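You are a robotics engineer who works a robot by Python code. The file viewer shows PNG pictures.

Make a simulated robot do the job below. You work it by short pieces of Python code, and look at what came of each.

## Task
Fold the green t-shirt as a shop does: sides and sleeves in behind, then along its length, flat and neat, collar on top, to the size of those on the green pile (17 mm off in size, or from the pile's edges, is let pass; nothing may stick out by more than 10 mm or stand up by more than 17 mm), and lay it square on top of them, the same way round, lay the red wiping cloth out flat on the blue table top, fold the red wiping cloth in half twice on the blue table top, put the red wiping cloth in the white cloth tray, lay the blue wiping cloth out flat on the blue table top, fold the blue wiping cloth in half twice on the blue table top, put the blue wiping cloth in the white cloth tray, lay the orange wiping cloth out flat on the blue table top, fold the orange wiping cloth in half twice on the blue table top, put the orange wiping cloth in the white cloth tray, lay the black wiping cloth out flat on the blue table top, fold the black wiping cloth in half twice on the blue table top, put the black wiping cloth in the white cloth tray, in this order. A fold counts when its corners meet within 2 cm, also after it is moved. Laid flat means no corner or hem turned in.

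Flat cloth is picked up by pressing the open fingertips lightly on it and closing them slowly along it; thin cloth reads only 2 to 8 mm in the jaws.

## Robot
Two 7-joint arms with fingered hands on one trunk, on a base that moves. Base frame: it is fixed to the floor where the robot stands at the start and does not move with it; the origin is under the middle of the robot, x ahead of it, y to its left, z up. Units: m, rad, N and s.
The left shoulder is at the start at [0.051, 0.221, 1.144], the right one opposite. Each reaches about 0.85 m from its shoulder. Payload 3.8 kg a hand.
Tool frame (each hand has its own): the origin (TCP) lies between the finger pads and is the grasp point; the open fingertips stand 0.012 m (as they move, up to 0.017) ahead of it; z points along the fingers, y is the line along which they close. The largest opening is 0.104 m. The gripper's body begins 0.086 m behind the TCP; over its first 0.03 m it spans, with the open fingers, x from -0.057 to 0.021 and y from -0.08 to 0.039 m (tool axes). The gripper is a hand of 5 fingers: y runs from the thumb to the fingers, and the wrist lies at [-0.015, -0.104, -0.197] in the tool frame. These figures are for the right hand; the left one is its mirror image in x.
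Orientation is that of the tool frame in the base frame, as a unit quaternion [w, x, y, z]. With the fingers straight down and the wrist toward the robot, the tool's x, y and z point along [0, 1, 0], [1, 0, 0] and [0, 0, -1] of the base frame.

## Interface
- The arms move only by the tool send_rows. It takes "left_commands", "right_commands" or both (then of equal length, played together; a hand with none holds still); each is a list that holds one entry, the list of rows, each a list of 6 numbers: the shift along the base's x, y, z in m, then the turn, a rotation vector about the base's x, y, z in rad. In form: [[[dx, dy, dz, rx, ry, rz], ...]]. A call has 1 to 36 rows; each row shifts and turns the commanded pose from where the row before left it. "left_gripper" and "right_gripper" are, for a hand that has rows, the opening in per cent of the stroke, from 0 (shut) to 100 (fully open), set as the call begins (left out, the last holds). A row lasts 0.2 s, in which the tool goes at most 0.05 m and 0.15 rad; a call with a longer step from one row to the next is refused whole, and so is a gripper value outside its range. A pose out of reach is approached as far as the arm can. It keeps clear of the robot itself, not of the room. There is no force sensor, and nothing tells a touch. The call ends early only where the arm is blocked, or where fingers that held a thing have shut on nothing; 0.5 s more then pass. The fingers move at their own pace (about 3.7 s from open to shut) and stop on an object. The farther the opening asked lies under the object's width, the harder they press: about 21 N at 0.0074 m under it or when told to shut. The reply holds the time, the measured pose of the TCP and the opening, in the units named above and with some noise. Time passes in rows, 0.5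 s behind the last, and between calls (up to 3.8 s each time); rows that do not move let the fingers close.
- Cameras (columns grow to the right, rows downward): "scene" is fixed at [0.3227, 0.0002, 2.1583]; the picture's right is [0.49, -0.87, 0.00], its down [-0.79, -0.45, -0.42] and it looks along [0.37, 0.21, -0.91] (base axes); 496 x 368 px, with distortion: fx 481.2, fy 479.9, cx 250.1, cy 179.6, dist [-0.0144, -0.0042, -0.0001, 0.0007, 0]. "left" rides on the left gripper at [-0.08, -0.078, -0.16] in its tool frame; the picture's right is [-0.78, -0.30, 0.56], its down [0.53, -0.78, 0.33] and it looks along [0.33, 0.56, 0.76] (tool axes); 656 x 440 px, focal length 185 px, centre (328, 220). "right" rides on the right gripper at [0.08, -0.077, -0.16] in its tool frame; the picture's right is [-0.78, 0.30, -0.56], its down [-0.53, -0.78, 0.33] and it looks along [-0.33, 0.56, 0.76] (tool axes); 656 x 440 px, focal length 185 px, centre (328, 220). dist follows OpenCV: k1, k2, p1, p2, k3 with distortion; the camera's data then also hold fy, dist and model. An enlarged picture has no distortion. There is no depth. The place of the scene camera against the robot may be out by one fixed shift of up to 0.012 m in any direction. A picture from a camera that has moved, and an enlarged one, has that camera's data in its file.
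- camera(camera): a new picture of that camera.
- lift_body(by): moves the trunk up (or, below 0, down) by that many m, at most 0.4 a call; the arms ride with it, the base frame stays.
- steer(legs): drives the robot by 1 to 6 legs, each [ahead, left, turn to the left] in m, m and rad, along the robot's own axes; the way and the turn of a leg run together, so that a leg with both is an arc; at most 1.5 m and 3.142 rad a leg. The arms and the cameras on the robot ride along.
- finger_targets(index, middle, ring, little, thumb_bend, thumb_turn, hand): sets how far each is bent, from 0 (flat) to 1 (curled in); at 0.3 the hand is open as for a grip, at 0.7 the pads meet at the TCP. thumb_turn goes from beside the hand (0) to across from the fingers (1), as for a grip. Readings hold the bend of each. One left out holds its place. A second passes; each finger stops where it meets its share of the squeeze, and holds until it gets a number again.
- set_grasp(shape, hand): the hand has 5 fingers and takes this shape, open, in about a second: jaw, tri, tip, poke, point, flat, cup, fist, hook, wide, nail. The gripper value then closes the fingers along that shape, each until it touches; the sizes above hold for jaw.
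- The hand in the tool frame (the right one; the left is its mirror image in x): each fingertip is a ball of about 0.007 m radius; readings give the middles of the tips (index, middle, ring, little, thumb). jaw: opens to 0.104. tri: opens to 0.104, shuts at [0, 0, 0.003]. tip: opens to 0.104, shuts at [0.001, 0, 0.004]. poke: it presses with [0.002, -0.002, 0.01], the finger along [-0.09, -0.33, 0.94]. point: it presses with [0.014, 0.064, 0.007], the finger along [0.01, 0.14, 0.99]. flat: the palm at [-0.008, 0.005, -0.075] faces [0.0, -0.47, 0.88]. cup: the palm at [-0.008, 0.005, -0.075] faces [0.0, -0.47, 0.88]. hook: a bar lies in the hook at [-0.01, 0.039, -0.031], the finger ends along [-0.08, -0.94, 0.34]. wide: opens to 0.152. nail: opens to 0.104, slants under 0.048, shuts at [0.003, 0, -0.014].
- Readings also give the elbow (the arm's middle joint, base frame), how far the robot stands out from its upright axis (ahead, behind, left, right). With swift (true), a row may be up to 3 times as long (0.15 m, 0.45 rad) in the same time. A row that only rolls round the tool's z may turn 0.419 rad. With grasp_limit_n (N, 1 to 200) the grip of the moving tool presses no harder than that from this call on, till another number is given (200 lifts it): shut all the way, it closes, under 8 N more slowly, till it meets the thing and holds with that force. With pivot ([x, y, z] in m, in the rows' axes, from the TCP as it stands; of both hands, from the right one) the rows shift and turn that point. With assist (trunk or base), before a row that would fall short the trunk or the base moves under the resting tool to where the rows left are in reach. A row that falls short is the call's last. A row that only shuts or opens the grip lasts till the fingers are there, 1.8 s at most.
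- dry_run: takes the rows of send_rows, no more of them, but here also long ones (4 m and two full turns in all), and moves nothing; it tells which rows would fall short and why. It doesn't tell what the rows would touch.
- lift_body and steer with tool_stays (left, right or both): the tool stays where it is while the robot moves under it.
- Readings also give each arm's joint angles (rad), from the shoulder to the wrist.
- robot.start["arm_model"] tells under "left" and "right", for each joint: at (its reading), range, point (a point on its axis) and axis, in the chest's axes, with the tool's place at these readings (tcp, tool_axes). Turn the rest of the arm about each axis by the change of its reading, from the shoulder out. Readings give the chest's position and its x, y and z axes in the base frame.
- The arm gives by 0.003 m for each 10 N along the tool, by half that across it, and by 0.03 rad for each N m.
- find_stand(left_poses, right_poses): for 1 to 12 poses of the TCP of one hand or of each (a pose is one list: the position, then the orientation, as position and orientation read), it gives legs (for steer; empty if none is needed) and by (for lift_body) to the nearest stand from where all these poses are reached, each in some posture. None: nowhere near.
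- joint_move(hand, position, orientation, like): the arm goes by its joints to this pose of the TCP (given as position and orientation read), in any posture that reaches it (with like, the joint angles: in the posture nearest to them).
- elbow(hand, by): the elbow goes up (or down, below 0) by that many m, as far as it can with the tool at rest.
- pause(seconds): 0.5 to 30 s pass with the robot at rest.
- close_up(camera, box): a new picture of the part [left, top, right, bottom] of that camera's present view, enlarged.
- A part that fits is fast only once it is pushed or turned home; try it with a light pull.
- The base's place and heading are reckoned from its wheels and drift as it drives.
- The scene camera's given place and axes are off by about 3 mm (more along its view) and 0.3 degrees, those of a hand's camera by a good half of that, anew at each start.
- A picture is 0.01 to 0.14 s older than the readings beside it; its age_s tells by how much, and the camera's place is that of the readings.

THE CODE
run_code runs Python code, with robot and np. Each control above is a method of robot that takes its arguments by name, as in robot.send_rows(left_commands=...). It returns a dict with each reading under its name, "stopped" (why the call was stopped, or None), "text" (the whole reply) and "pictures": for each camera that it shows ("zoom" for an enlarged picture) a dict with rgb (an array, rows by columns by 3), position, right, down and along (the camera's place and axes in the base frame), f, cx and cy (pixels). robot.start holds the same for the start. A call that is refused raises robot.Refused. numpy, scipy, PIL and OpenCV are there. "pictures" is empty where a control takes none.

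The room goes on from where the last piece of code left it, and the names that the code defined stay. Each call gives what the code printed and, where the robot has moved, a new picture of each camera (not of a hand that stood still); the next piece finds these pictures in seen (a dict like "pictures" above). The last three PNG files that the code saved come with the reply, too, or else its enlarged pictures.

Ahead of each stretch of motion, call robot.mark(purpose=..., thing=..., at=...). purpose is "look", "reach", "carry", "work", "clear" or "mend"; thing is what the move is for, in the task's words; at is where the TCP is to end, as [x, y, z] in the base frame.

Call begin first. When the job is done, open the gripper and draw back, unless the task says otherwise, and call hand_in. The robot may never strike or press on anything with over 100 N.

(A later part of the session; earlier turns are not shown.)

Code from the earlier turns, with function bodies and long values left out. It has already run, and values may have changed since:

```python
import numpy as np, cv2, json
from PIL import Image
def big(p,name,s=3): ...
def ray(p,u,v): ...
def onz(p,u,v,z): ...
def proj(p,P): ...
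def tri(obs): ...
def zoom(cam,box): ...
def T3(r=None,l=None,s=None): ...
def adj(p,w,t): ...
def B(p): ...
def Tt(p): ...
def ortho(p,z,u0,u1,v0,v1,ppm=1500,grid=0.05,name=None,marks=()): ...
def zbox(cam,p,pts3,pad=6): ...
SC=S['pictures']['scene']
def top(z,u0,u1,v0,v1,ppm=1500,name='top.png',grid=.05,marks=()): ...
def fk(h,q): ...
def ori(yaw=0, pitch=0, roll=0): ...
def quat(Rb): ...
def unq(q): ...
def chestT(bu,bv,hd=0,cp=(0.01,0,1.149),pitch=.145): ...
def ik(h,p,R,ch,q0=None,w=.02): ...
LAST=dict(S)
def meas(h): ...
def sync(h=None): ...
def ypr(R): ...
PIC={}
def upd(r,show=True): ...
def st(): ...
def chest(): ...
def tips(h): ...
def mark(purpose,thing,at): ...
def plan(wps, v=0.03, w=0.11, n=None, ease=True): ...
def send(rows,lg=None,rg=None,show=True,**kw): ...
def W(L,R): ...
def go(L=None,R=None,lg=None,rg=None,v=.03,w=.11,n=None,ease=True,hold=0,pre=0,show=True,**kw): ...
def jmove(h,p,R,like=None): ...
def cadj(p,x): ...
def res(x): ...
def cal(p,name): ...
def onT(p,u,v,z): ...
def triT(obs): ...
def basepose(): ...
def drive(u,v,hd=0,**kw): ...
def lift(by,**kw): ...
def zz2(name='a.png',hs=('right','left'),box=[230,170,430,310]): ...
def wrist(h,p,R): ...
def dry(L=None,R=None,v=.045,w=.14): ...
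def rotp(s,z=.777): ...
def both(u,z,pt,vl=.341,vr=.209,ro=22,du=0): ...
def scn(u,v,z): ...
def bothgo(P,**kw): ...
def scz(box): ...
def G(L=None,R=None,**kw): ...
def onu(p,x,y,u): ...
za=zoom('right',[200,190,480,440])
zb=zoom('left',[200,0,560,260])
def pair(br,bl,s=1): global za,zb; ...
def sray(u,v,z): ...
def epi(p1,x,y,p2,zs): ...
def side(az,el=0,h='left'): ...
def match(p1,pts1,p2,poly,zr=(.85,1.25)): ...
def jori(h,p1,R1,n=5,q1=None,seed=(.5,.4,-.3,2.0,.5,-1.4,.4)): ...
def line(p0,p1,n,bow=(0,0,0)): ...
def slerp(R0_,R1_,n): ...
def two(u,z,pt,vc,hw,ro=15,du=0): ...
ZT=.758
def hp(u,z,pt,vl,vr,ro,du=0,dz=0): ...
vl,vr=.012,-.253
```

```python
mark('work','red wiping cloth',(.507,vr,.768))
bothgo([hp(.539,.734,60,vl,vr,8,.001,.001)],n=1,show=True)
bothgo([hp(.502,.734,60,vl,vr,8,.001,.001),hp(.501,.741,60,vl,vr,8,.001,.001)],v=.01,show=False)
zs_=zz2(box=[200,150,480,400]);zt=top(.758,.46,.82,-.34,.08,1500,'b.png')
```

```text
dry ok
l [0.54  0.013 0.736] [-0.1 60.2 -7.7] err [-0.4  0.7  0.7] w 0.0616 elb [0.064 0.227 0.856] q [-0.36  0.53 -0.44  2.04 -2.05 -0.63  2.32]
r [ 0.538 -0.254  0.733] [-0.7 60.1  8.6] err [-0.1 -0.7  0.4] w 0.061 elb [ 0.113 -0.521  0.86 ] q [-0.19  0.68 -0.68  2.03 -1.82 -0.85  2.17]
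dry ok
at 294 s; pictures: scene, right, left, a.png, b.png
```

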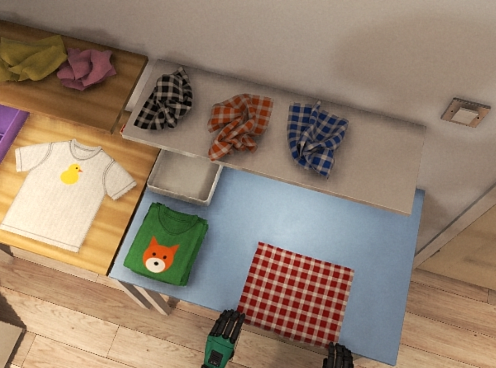

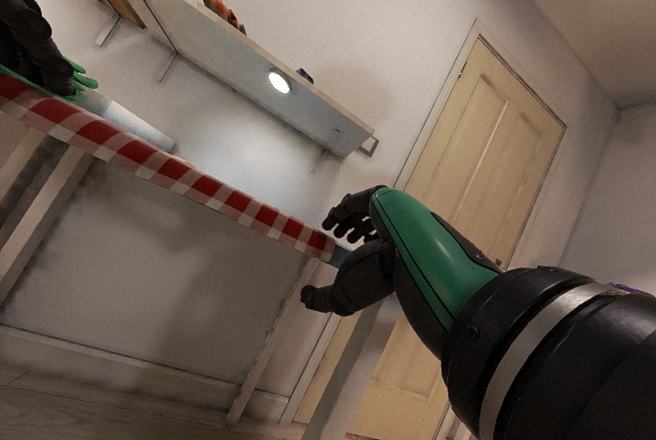

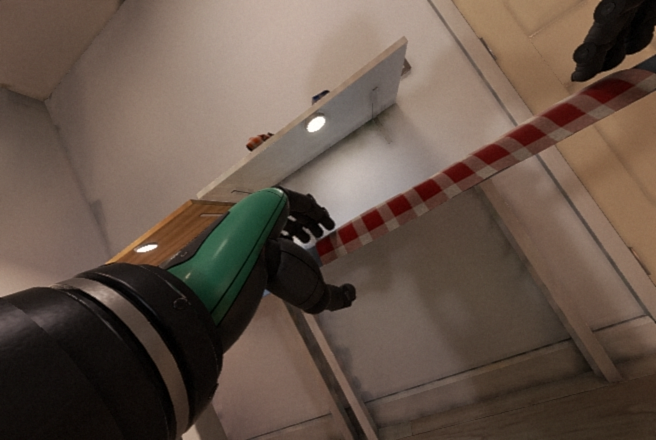

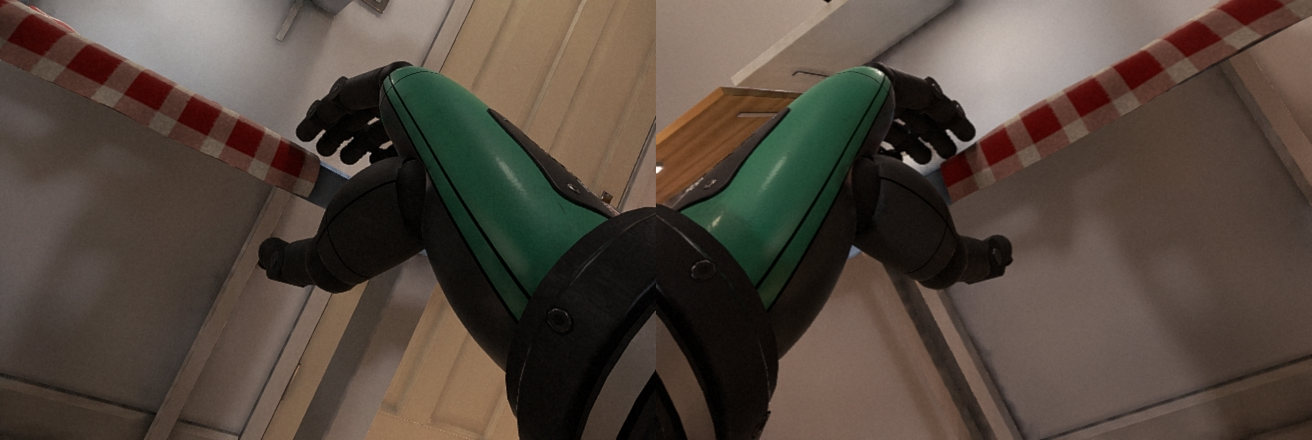

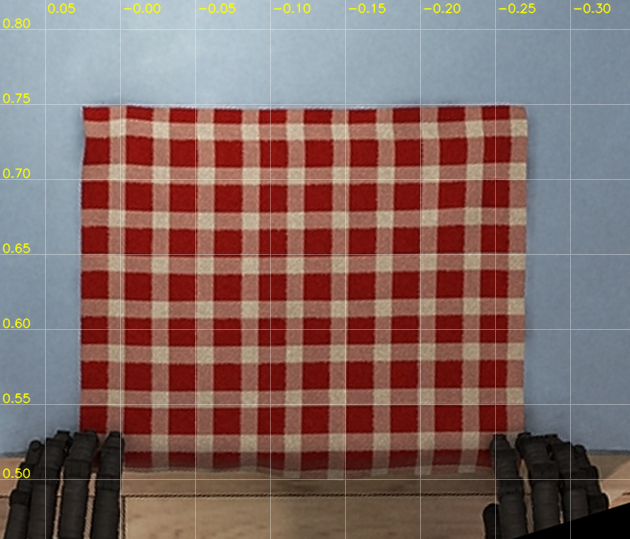

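```python
bothgo([hp(.524,.742,60,vl,vr,8,0,.001)],v=.012,show=False)
bothgo([hp(.509,.769,60,vl,vr,8,0,.001)],lg=0,rg=0,n=11,ease=False,hold=2)
print(LAST['left_fingertips'],LAST['right_fingertips'])
zs_=zz2(box=[220,170,440,320])
```

```text
dry ok
dry ok
l [0.509 0.012 0.77 ] [ 0.  60.  -7.9] err [0.4 0.  0.4] w 0.0 elb [0.032 0.231 0.879] q [-0.51  0.55 -0.39  2.21 -2.04 -0.61  2.25]
r [ 0.509 -0.253  0.768] [-0.7 60.1  8.6] err [0.1 0.2 0.1] w 0.0 elb [ 0.094 -0.538  0.88 ] q [-0.3   0.75 -0.66  2.19 -1.78 -0.88  2.08]
[[-0.008, 0.0035, 0.0043], [0.0114, 0.0026, 0.0037], [0.0276, 0.0002, 0.0004], [0.0426, 0.0026, -0.0118], [0.0001, -0.0052, 0.0034]] [[0.0066, 0.0051, 0.0048], [-0.0125, -0.0013, 0.0018], [-0.0277, -0.0005, 0.0], [-0.0423, 0.0028, -0.0124], [-0.0009, -0.0016, 0.0012]]
at 298 s; pictures: scene, right, left, a.png
```

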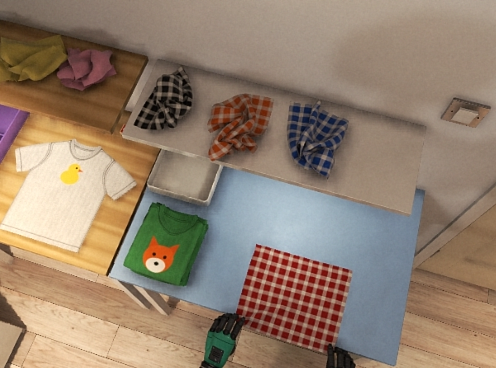

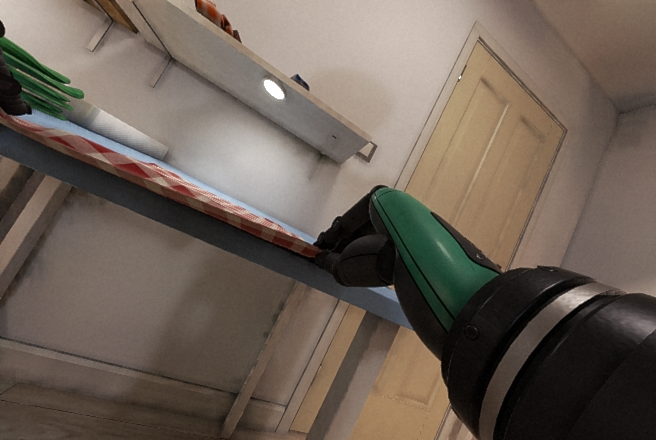

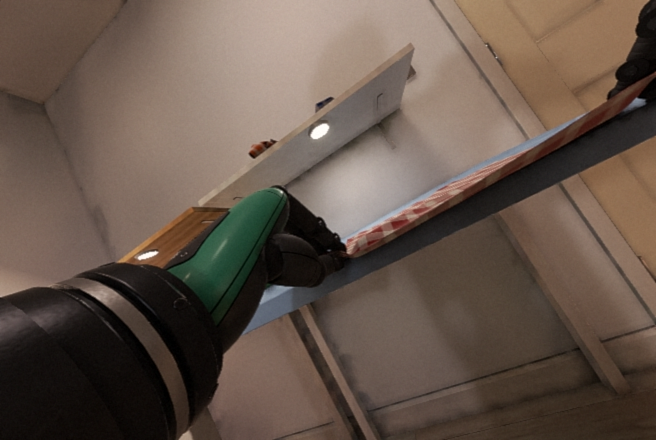

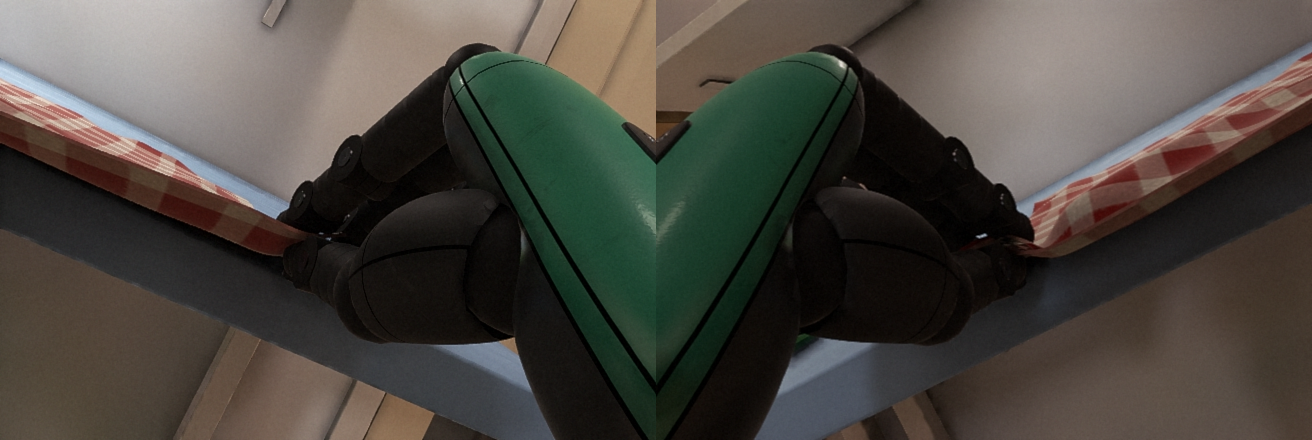

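```python
mark('work','red wiping cloth',(.71,vr,.785))
bothgo([hp(.52,.79,55,vl,vr,8),hp(.55,.818,42,vl,vr,8),hp(.595,.842,20,vl,vr,9),hp(.645,.835,-2,vl,vr,11),hp(.685,.805,-18,vl,vr,13),hp(.70,.787,-24,vl,vr,14)],v=.02)
pair([0,150,450,440],[206,150,656,440]);zt=top(.76,.52,.82,-.34,.08,2000,'b.png')
```

```text
dry ok
l [0.7   0.012 0.787] [  0.1 -24.1 -14. ] err [ 0.2  0.3 -0.4] w 0.0 elb [0.385 0.179 0.899] q [ 0.94  0.35 -0.45  1.43  0.69 -1.67  0.54]
r [ 0.7   -0.253  0.787] [  0.  -24.   14.3] err [ 0.   0.5 -0.2] w 0.0 elb [ 0.392 -0.437  0.901] q [ 0.95  0.35 -0.5   1.44  0.7  -1.65  0.6 ]
at 302 s; pictures: scene, right, left, a.png, b.png
```

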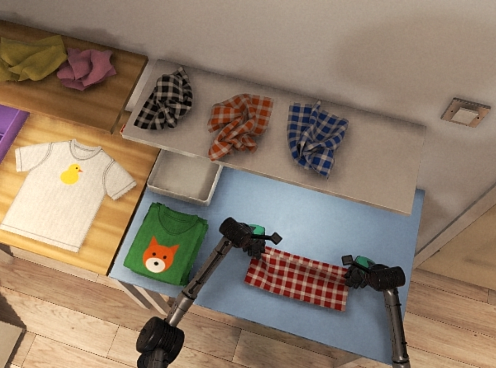

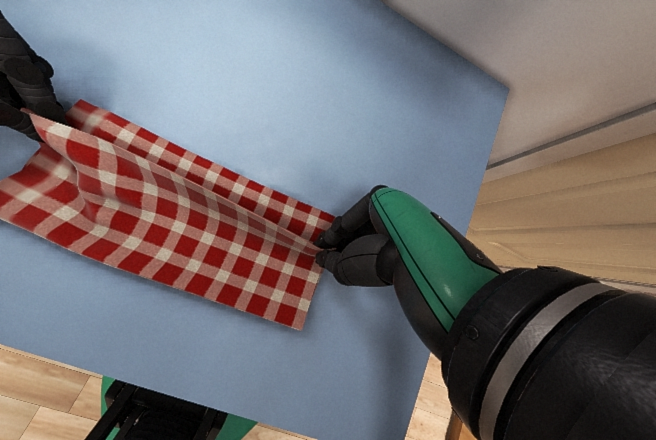

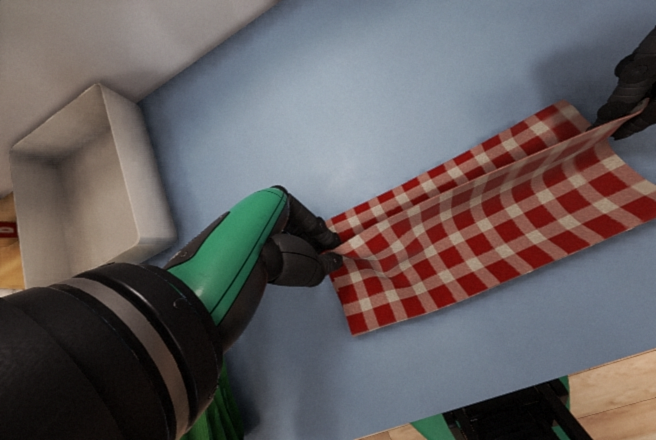

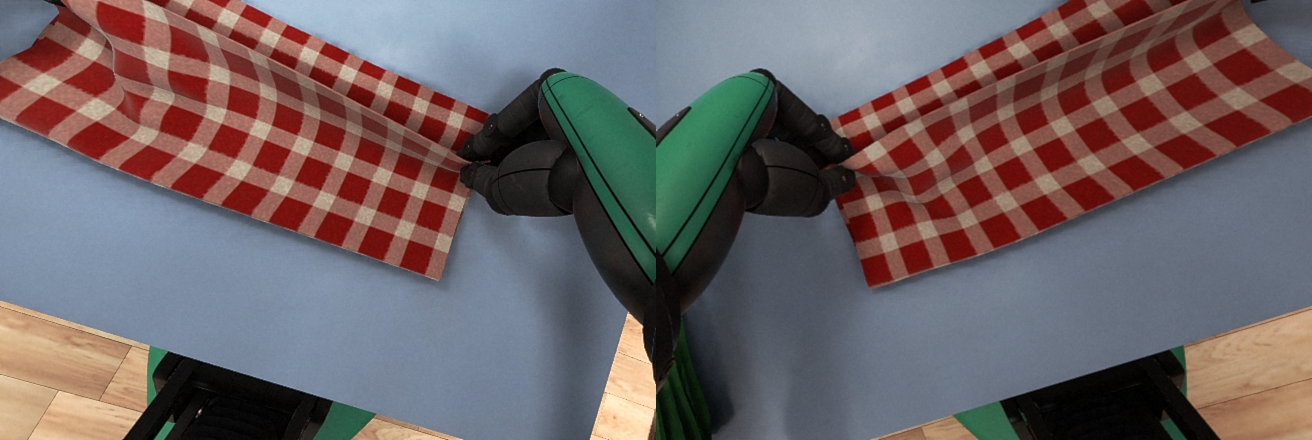

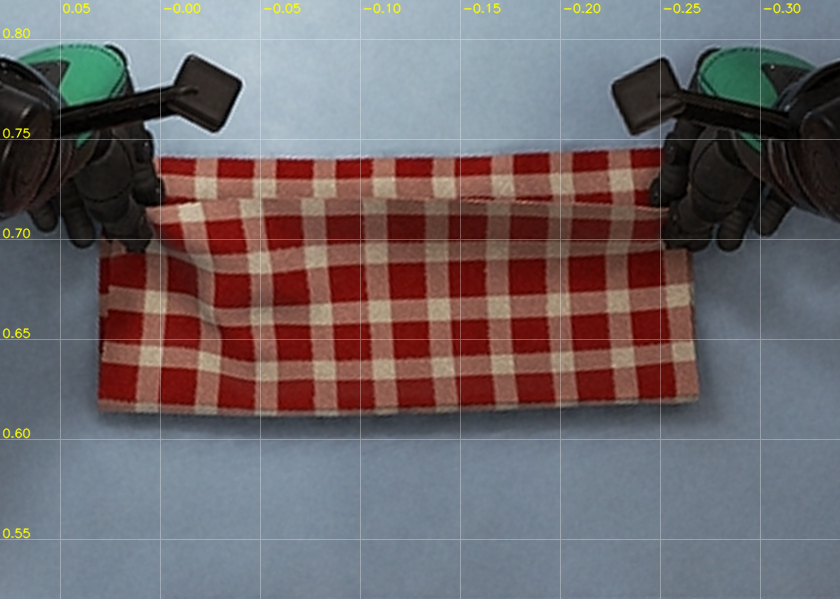

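```python
bothgo([hp(.708,.781,-27,vl,vr,14)],n=2,show=False)
mark('clear','red wiping cloth',(.72,-.27,.83))
bothgo([hp(.716,.782,-24,vl,vr,14),hp(.737,.782,-10,vl-.002,vr+.002,14),hp(.762,.785,0,vl-.003,vr+.003,14)],lg=16,rg=16,v=.009,pre=2,show=False)
bothgo([hp(.755,.81,5,vl,vr,14),hp(.70,.835,8,vl+.03,vr-.03,14)],v=.03)
zt=top(.76,.52,.82,-.34,.08,2000,'b.png');pair([0,150,450,440],[206,150,656,440])
```

```text
dry ok
dry ok
dry ok
l [0.7   0.043 0.835] [  0.2   7.9 -14.1] err [ 0.1  0.6 -0.4] w 0.0174 elb [0.304 0.242 0.869] q [ 0.61  0.57 -0.34  1.95  0.54 -1.28  0.59]
r [ 0.7   -0.283  0.835] [-0.2  8.1 14. ] err [-0.5  0.3  0.3] w 0.016 elb [ 0.313 -0.503  0.873] q [ 0.64  0.59 -0.4   1.97  0.51 -1.28  0.67]
at 307 s; pictures: scene, right, left, b.png, a.png
```

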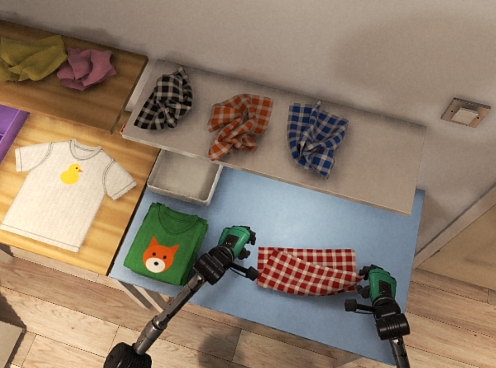

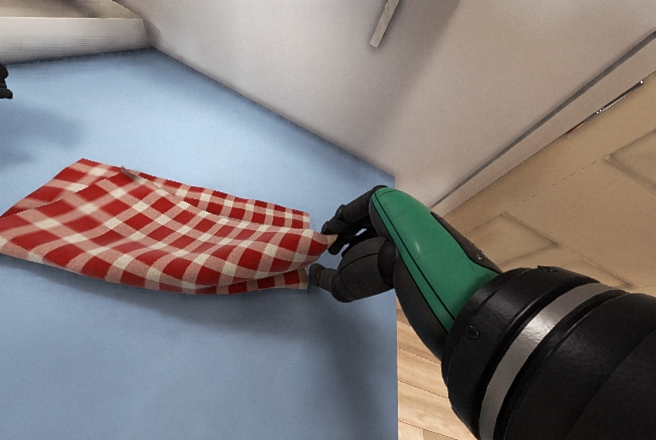

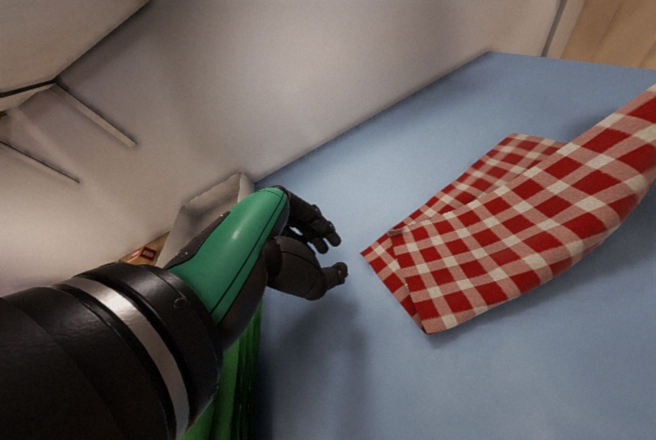

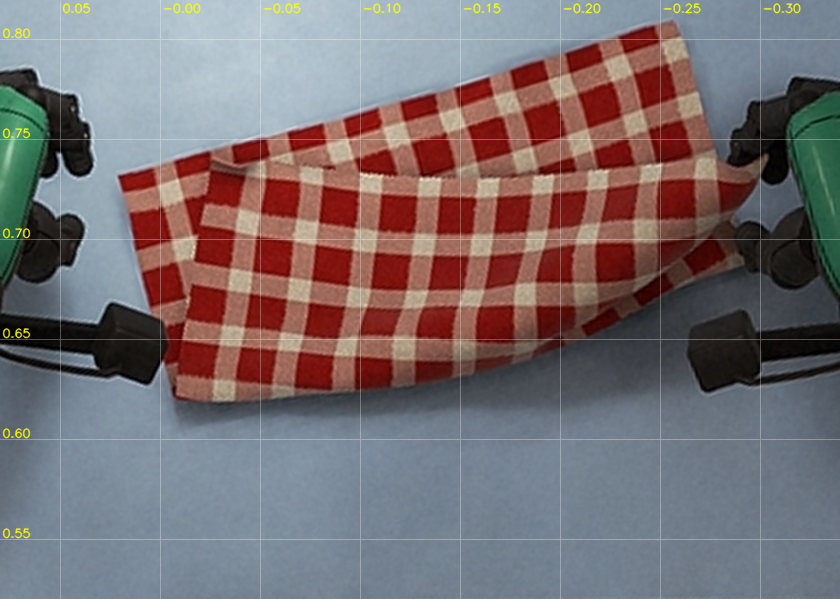

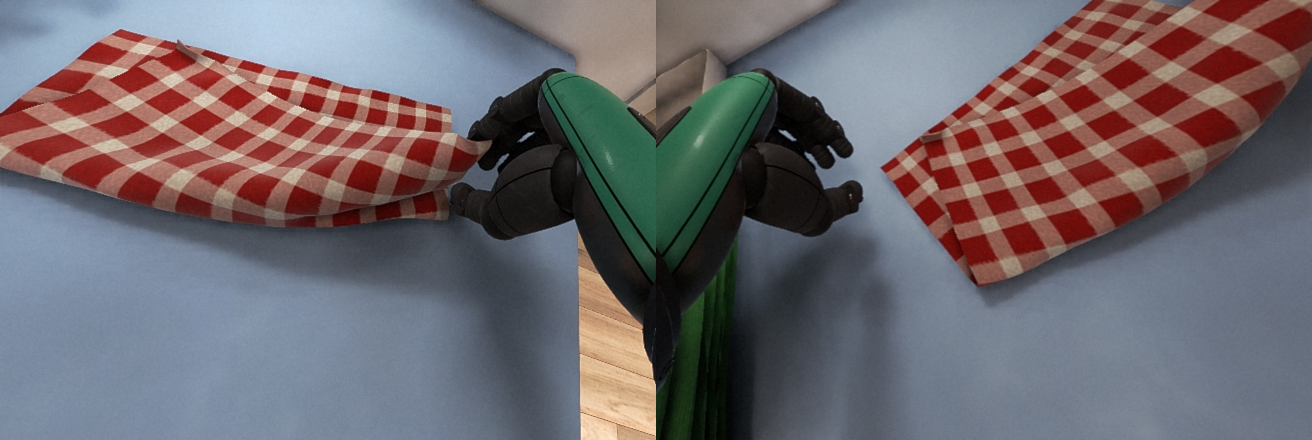

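```python
print(LAST['right_fingertips'],LAST['right_bend'],tips('right'))
za=zoom('right',[285,205,385,300]);zb=scz(zbox('scene',SC,[(.66,-.22,.83),(.76,-.34,.83),(.66,-.34,.83),(.76,-.22,.83)]))
Image.fromarray(za['rgb']).save('a.png');Image.fromarray(zb['rgb']).save('b.png')
```

```text
[[0.0055, 0.0158, 0.0044], [-0.0115, 0.0146, 0.0039], [-0.0283, 0.0148, 0.0009], [-0.0432, 0.0185, -0.0116], [-0.0002, -0.0175, 0.0023]] [0.63, 0.63, 0.64, 0.64, 0.63, 1.0] [[ 0.716 -0.276  0.835]
 [ 0.715 -0.293  0.831]
 [ 0.715 -0.31   0.83 ]
 [ 0.718 -0.327  0.839]
 [ 0.682 -0.282  0.831]]
at 307 s; pictures: a.png, b.png
```

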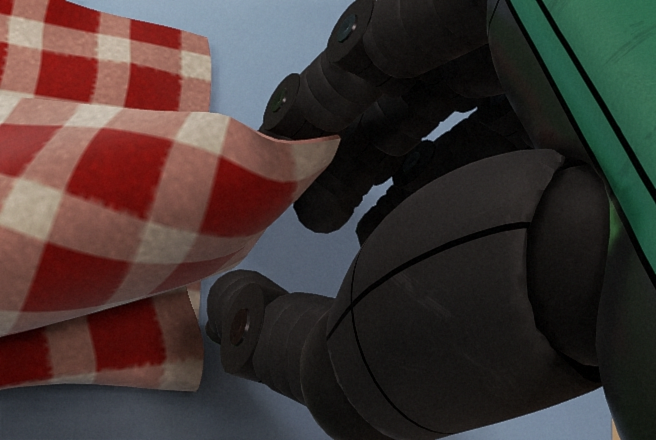

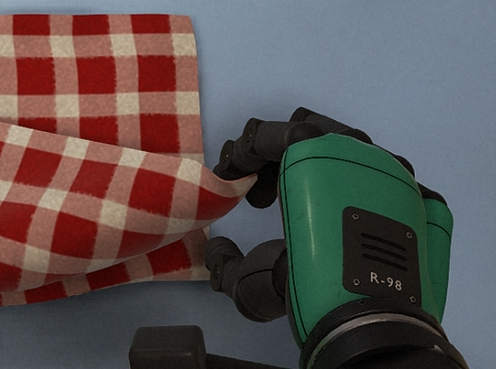

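```python
mark('mend','red wiping cloth',(.78,-.26,.778))
G(R=[((.715,-.262,.85),ori(5,5,12)),((.76,-.252,.825),ori(12,0,8)),((.781,-.258,.782),ori(15,0,5))],v=.015)
zt=top(.76,.56,.86,-.34,.08,2000,'b.png');pair([100,150,450,400],[280,100,656,380])
```

```text
dry ok
l [0.7   0.042 0.835] [  0.1   7.8 -14.1] err [-0.2  0.1 -0. ] w 0.0174 elb [0.305 0.241 0.869] q [ 0.62  0.57 -0.34  1.95  0.55 -1.28  0.59]
r [ 0.781 -0.258  0.781] [14.7 -0.   5.1] err [ 0.3  0.2 -0.5] w 0.016 elb [ 0.394 -0.446  0.907] q [ 0.98  0.39 -0.59  1.37  0.63 -1.21  0.25]
at 310 s; pictures: scene, right, b.png, a.png
```

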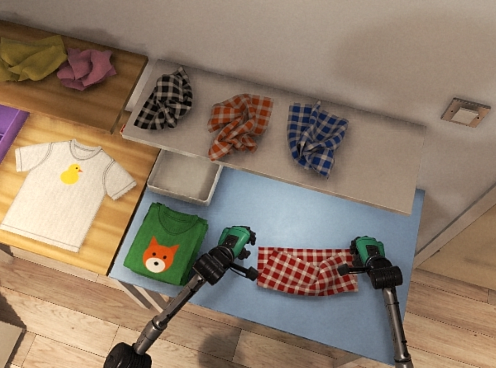

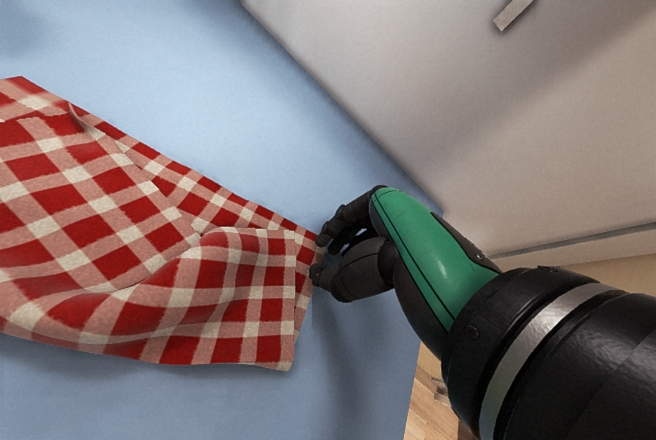

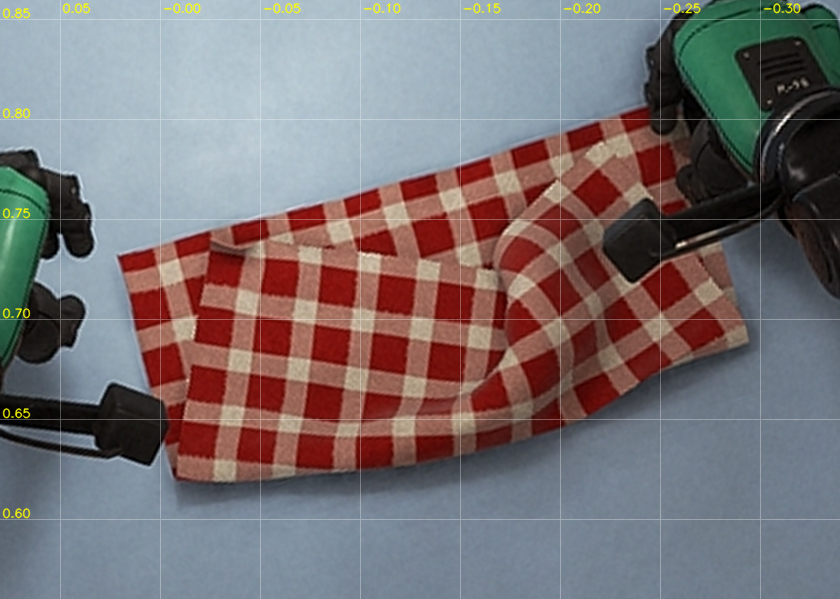

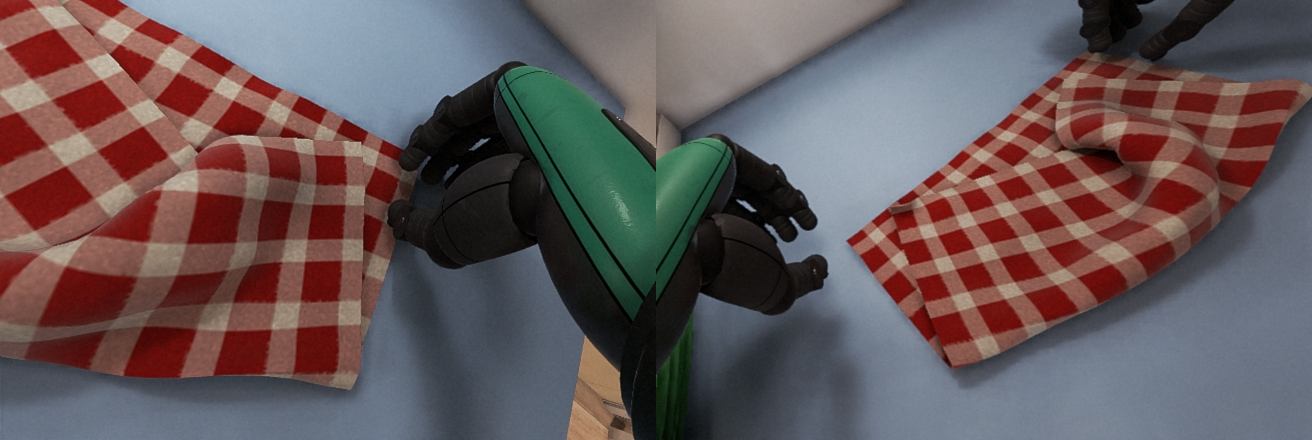

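```python
mark('mend','red wiping cloth',(.78,-.24,.771))
G(L=[((.708,0,.815),ori(-15,5,-5)),((.710,-.046,.792),ori(-25,2,0)),((.710,-.046,.7705),None)],R=[((.77,-.24,.805),ori(20,2,2)),((.754,-.219,.795),ori(25,2,0)),((.754,-.219,.7705),None)],lg=5,rg=5,v=.014)
G(L=[((.714,-.010,.7705),ori(-5,2,0))],R=[((.779,-.242,.7705),ori(7,2,0))],v=.007,w=.06)
zt=top(.76,.56,.86,-.34,.08,2000,'b.png');pair([0,150,450,440],[206,150,656,440])
```

```text
dry ok
l [ 0.71  -0.046  0.772] [-24.8   2.1  -0.3] err [-0.   0.2  1.1] w 0.0062 elb [0.354 0.197 0.877] q [ 0.81  0.43 -0.64  1.68  0.56 -1.24  0.24]
r [ 0.754 -0.219  0.771] [24.9  2.1  0.2] err [0.1 0.1 0.9] w 0.005 elb [ 0.384 -0.445  0.895] q [ 0.92  0.39 -0.66  1.49  0.61 -1.18  0.17]
dry ok
l [ 0.714 -0.01   0.772] [-5.   2.3  0. ] err [ 0.1 -0.2  1.5] w 0.0056 elb [0.346 0.193 0.869] q [ 0.77  0.41 -0.61  1.73  0.31 -1.35  0.55]
r [ 0.779 -0.242  0.771] [7.  1.9 0.1] err [-0.1 -0.1  0.8] w 0.005 elb [ 0.39  -0.429  0.895] q [ 0.94  0.34 -0.65  1.42  0.38 -1.24  0.46]
at 315 s; pictures: scene, right, left, b.png, a.png
```

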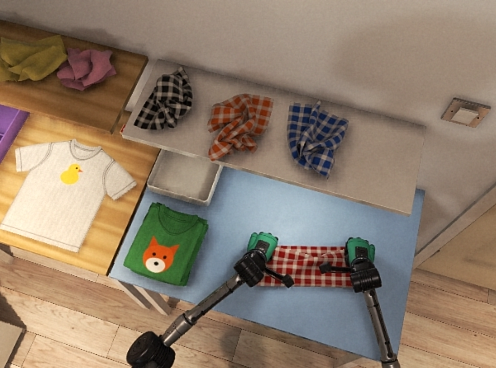

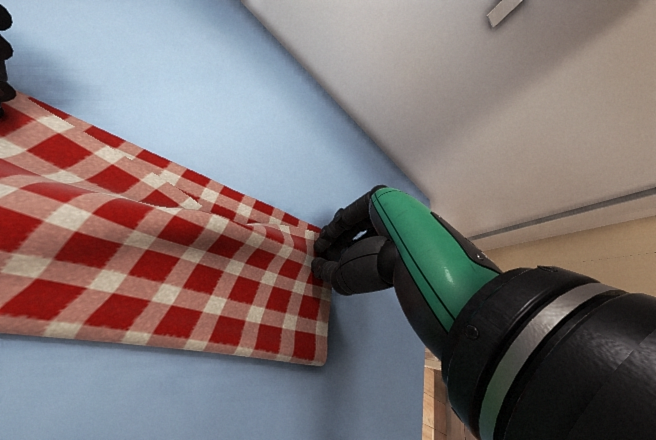

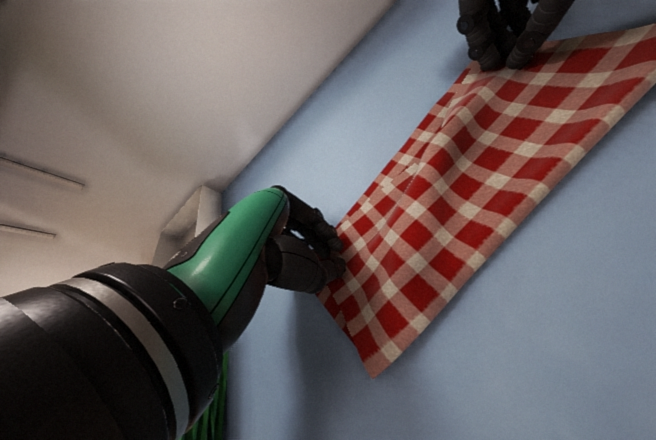

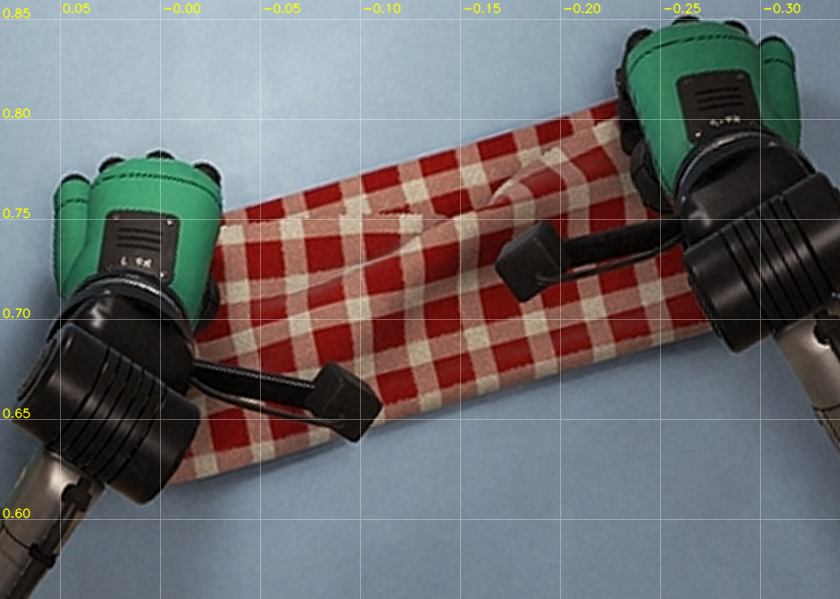

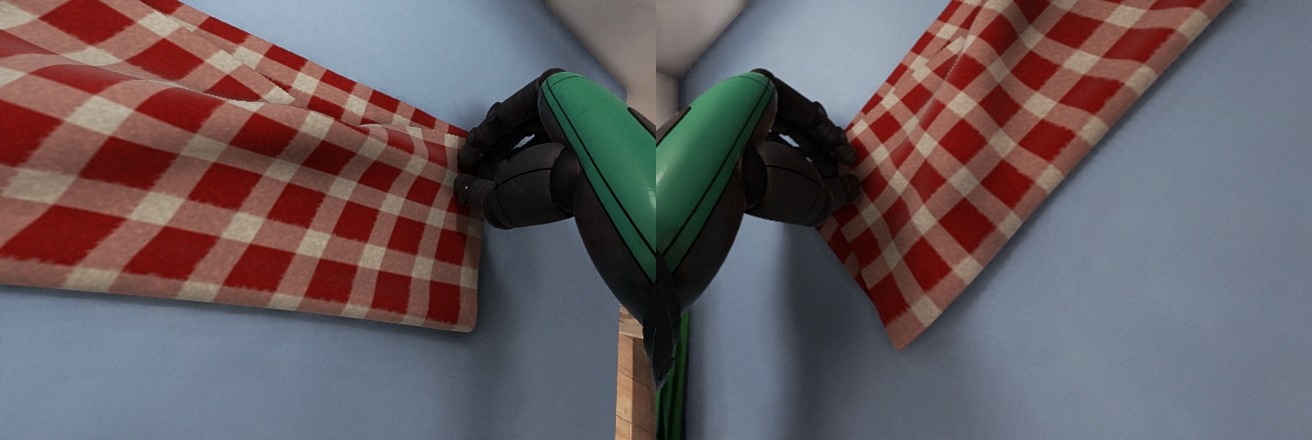

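```python
G(L=[((.714,.004,.7708),ori(-2,2,0))],R=[((.783,-.248,.7705),ori(5,2,0))],v=.006,show=False)
G(L=[((.714,.004,.785),None),((.685,.035,.815),ori(-10,8,-8))],R=[((.783,-.248,.785),None),((.76,-.29,.815),ori(5,8,8))],v=.02)
zt=top(.76,.56,.86,-.34,.08,2000,'b.png');pair([100,130,400,400],[256,130,556,400])
```

```text
dry ok
dry ok
STOPPED stopped in row 5 (left hand): the held thing left the tool; the commanded pose is now the measured one
t: 317.5
left_position: [0.6715, 0.175, 0.8125]
left_orientation: [0.083, 0.685, 0.724, 0.003]
left_grip_width: 0.0045
left_shape: jaw
left_bend: [0.68, 0.68, 0.68, 0.68, 0.68, 1.0]
left_fingertips: [[-0.0062, 0.0095, 0.0038], [0.0113, 0.009, 0.0045], [0.0281, 0.0107, 0.0003], [0.042, 0.0117, -0.012], [-0.0004, -0.0102, 0.0034]]
left_joint angles: [0.642, 0.571, -0.428, 1.923, 0.531, -1.274, 0.459]
left_elbow: [0.2509, 0.2999, 0.872]
right_position: [0.8088, -0.108, 0.8118]
right_orientation: [-0.011, 0.587, 0.805, 0.085]
right_grip_width: 0.0045
right_shape: jaw
right_bend: [0.67, 0.68, 0.68,
l [0.693 0.027 0.812] [-8.8  6.8 -6.7] err [ 8.4 -8.1 -2.5] w 0.0045 elb [0.309 0.239 0.872] q [ 0.64  0.57 -0.43  1.92  0.53 -1.27  0.46]
r [ 0.767 -0.279  0.812] [5.  7.1 6.8] err [ 6.8 11.1 -3.2] w 0.0045 elb [ 0.363 -0.471  0.891] q [ 0.85  0.48 -0.52  1.62  0.49 -1.21  0.48]
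Traceback (most recent call last):
  File "code96", line 3, in <module>
    G(L=[((.714,.004,.785),None),((.685,.035,.815),ori(-10,8,-8))],R=[((.783,-.248,.785),None),((.76,-.29,.815),ori(5,8,8))],v=.02)
    ~^^^^^^^^^^^^^^^^^^^^^^^^^^^^^^^^^^^^^^^^^^^^^^^^^^^^^^^^^^^^^^^^^^^^^^^^^^^^^^^^^^^^^^^^^^^^^^^^^^^^^^^^^^^^^^^^^^^^^^^^^^^^^^
  File "code66", line 4, in G
    return go(L,R,**kw)
  File "code7", line 72, in go
    return send(rows,lg,rg,show,**kw)
  File "code7", line 61, in send
    print(r['text'][:600]);st();sync();raise RuntimeError('stopped: '+str(r['stopped']))
                                       ^^^^^^^^^^^^^^^^^^^^^^^^^^^^^^^^^^^^^^^^^^^^^^^^^
RuntimeError: stopped: stopped in row 5 (left hand): the held thing left the tool; the commanded pose is now the measured one
at 318 s; pictures: scene, right, left
```

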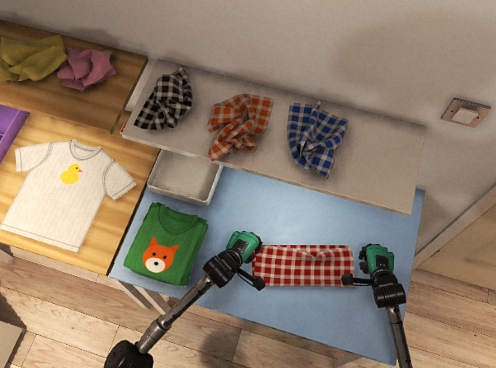

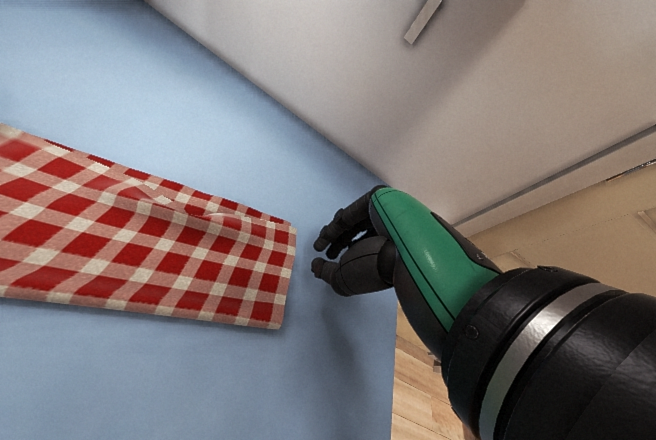

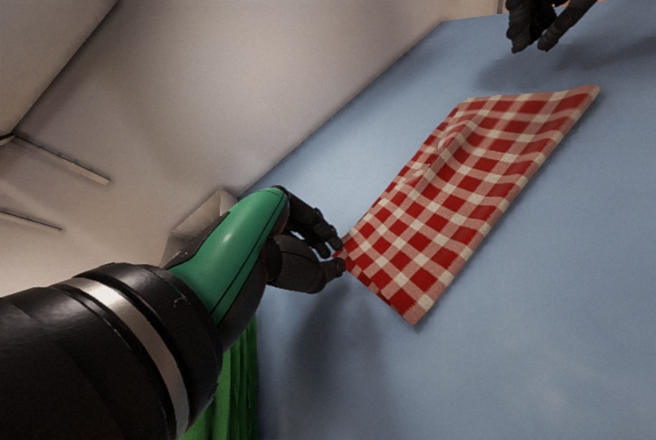

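```python
zt=top(.76,.56,.86,-.34,.08,2000,'b.png');pair([190,170,330,340],[310,210,440,330])
```

```text
at 318 s; pictures: b.png, a.png
```

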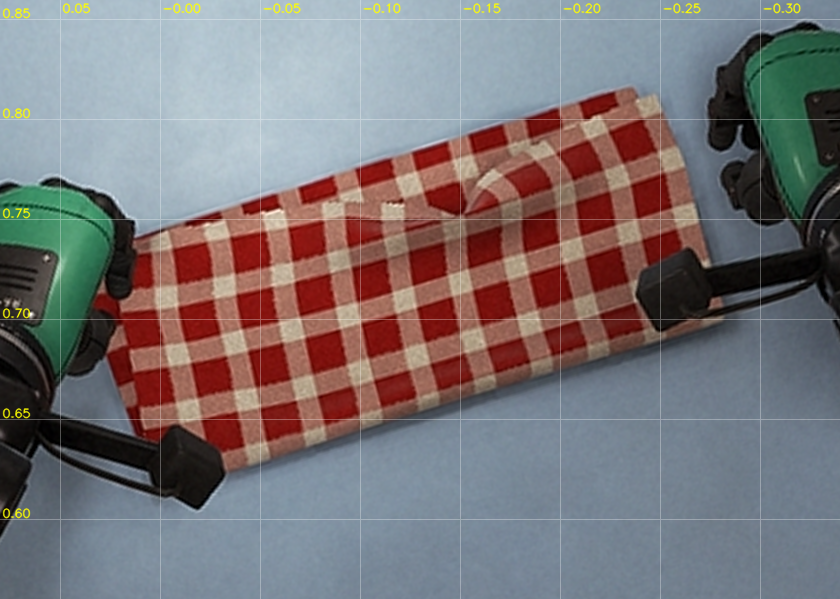

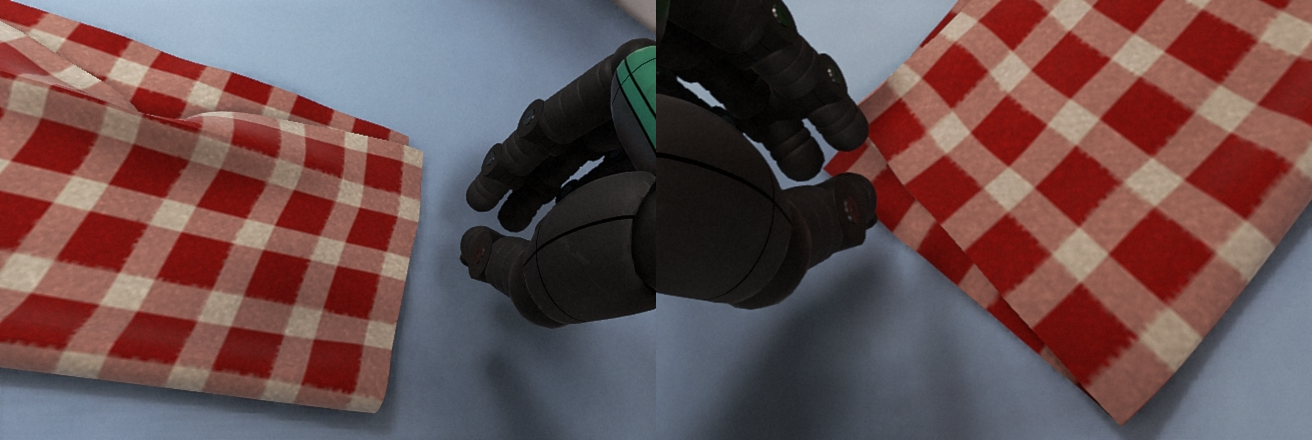

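```python
mark('mend','red wiping cloth',(.706,-.008,.772))
G(L=[((.706,-.012,.80),ori(-50,4,-2)),((.710,-.024,.787),ori(-70,2,0)),((.710,-.024,.7716),None)],R=[((.762,-.235,.80),ori(3,3,2)),((.760,-.216,.787),ori(2,2,0)),((.760,-.216,.7688),None)],lg=12,rg=12,v=.014)
G(L=[((.7065,-.007,.7716),ori(-66,2,0))],v=.005)
zt=top(.76,.56,.86,-.34,.08,2000,'b.png');pair([0,150,450,440],[230,130,520,400])
```

```text
dry ok
l [ 0.71  -0.025  0.772] [-69.9   2.1   0.1] err [-0.5 -0.6  0.6] w 0.0118 elb [0.383 0.204 0.91 ] q [ 0.97  0.45 -0.62  1.36  1.22 -1.31 -0.79]
r [ 0.76  -0.215  0.771] [1.8 2.2 0.2] err [-0.3  0.7  2.1] w 0.0123 elb [ 0.385 -0.417  0.888] q [ 0.92  0.3  -0.69  1.49  0.26 -1.31  0.62]
dry ok
l [ 0.706 -0.007  0.772] [-66.1   2.1   0.2] err [-0.7 -0.   0.6] w 0.0118 elb [0.371 0.217 0.907] q [ 0.93  0.5  -0.59  1.42  1.2  -1.3  -0.73]
r [ 0.76  -0.215  0.771] [1.8 2.2 0.2] err [-0.2  0.8  2.5] w 0.0104 elb [ 0.386 -0.418  0.888] q [ 0.92  0.3  -0.69  1.49  0.27 -1.32  0.62]
at 322 s; pictures: scene, right, left, b.png, a.png
```

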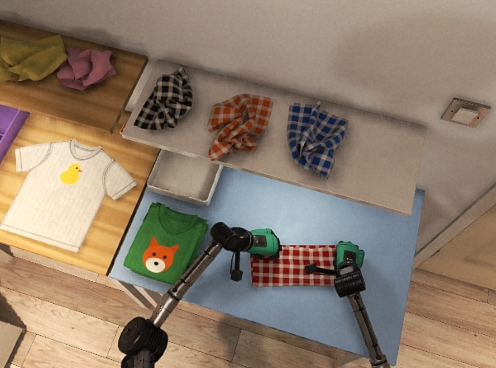

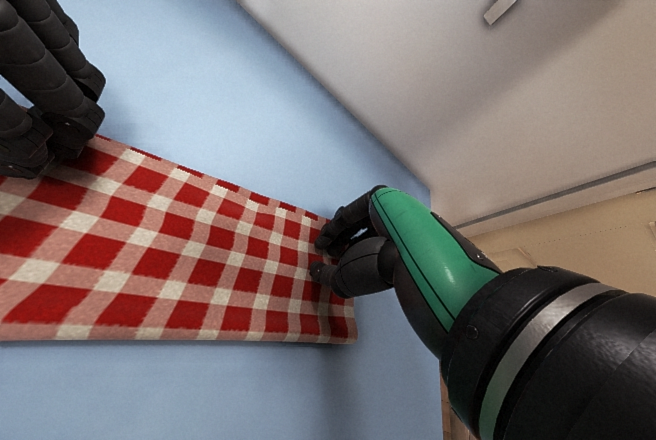

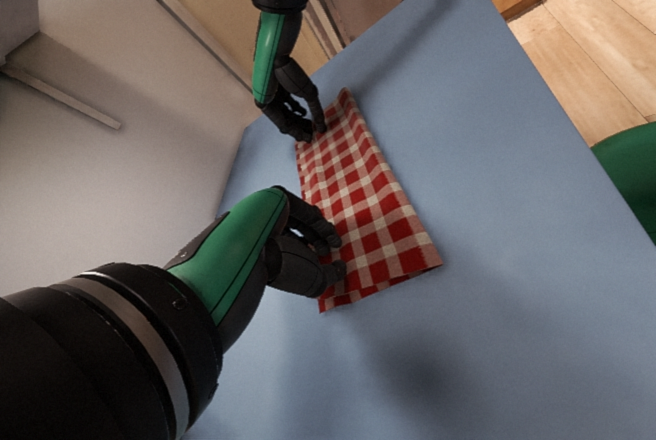

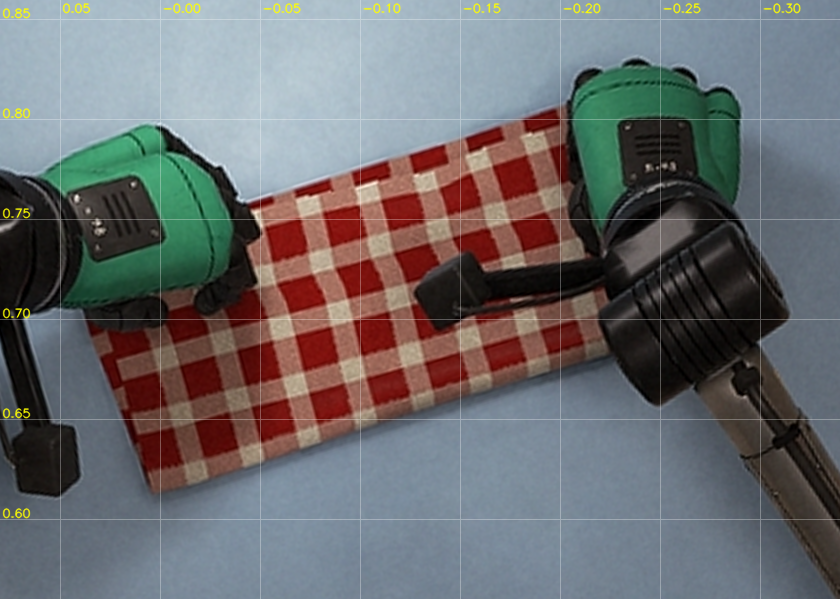

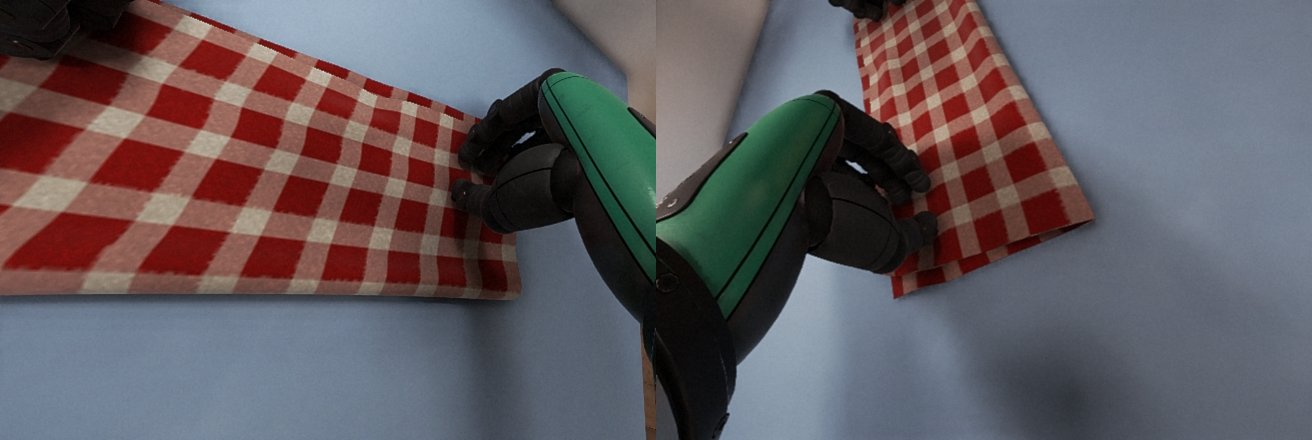

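```python
za=zoom('left',[300,270,370,320]);big(za,'a.png',1)
ortho(za,.759,.66,.76,-.02,.08,5000,.01,'b.png')
```

```text
at 322 s; pictures: a.png, b.png
```

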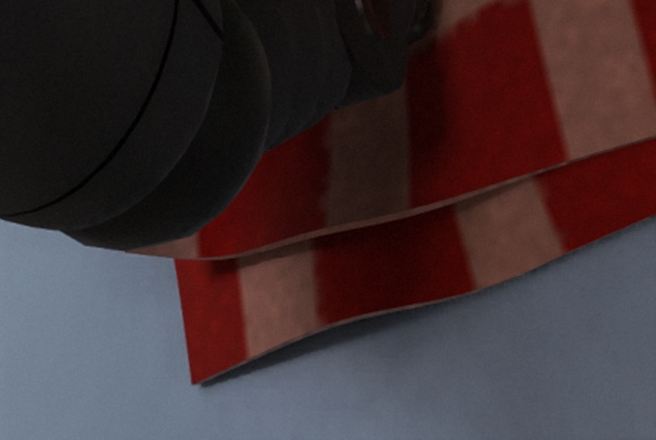

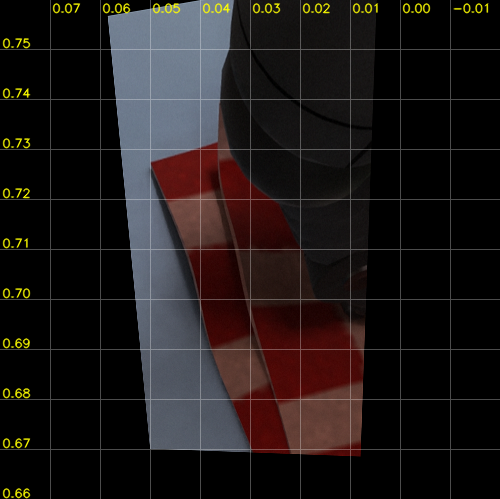

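```python
Rp=ori(16,-18,0)
tip_idx=np.array([.006,.0135,.004]);tgt=np.array([.8025,-.198,.7635])
pp=tgt-Rp@tip_idx;print(pp)
mark('mend','red wiping cloth',pp)
G(R=[((.762,-.215,.784),None),(pp+[0,0,.012],Rp),(pp,None)],v=.012)
print(tips('right'))
G(L=[((.697,.000,.7716),ori(-62,2,0))],v=.004)
zt=top(.76,.56,.86,-.34,.08,2000,'b.png');pair([230,170,400,360],[290,250,400,330])
```

```text
[ 0.793 -0.207  0.771]
dry ok
l [ 0.706 -0.007  0.772] [-66.1   2.    0.2] err [-0.8 -0.2  0.6] w 0.0129 elb [0.372 0.217 0.907] q [ 0.93  0.5  -0.59  1.42  1.2  -1.3  -0.73]
r [ 0.793 -0.206  0.774] [ 16.2 -18.1  -0. ] err [0.  0.7 2.5] w 0.0115 elb [ 0.453 -0.347  0.974] q [ 1.3   0.05 -0.67  0.76  0.57 -1.38  0.13]
[[ 0.801 -0.198  0.767]
 [ 0.808 -0.214  0.767]
 [ 0.813 -0.229  0.769]
 [ 0.823 -0.242  0.781]
 [ 0.778 -0.211  0.776]]
dry ok
l [ 0.696 -0.     0.772] [-61.9   2.1   0.3] err [-1.2 -0.4  0.8] w 0.014 elb [0.358 0.23  0.901] q [ 0.87  0.54 -0.57  1.52  1.16 -1.27 -0.63]
r [ 0.793 -0.207  0.774] [ 16.2 -18.    0. ] err [-0.1  0.3  2.9] w 0.0112 elb [ 0.453 -0.348  0.974] q [ 1.3   0.06 -0.67  0.77  0.57 -1.38  0.13]
at 325 s; pictures: scene, right, left, b.png, a.png
```

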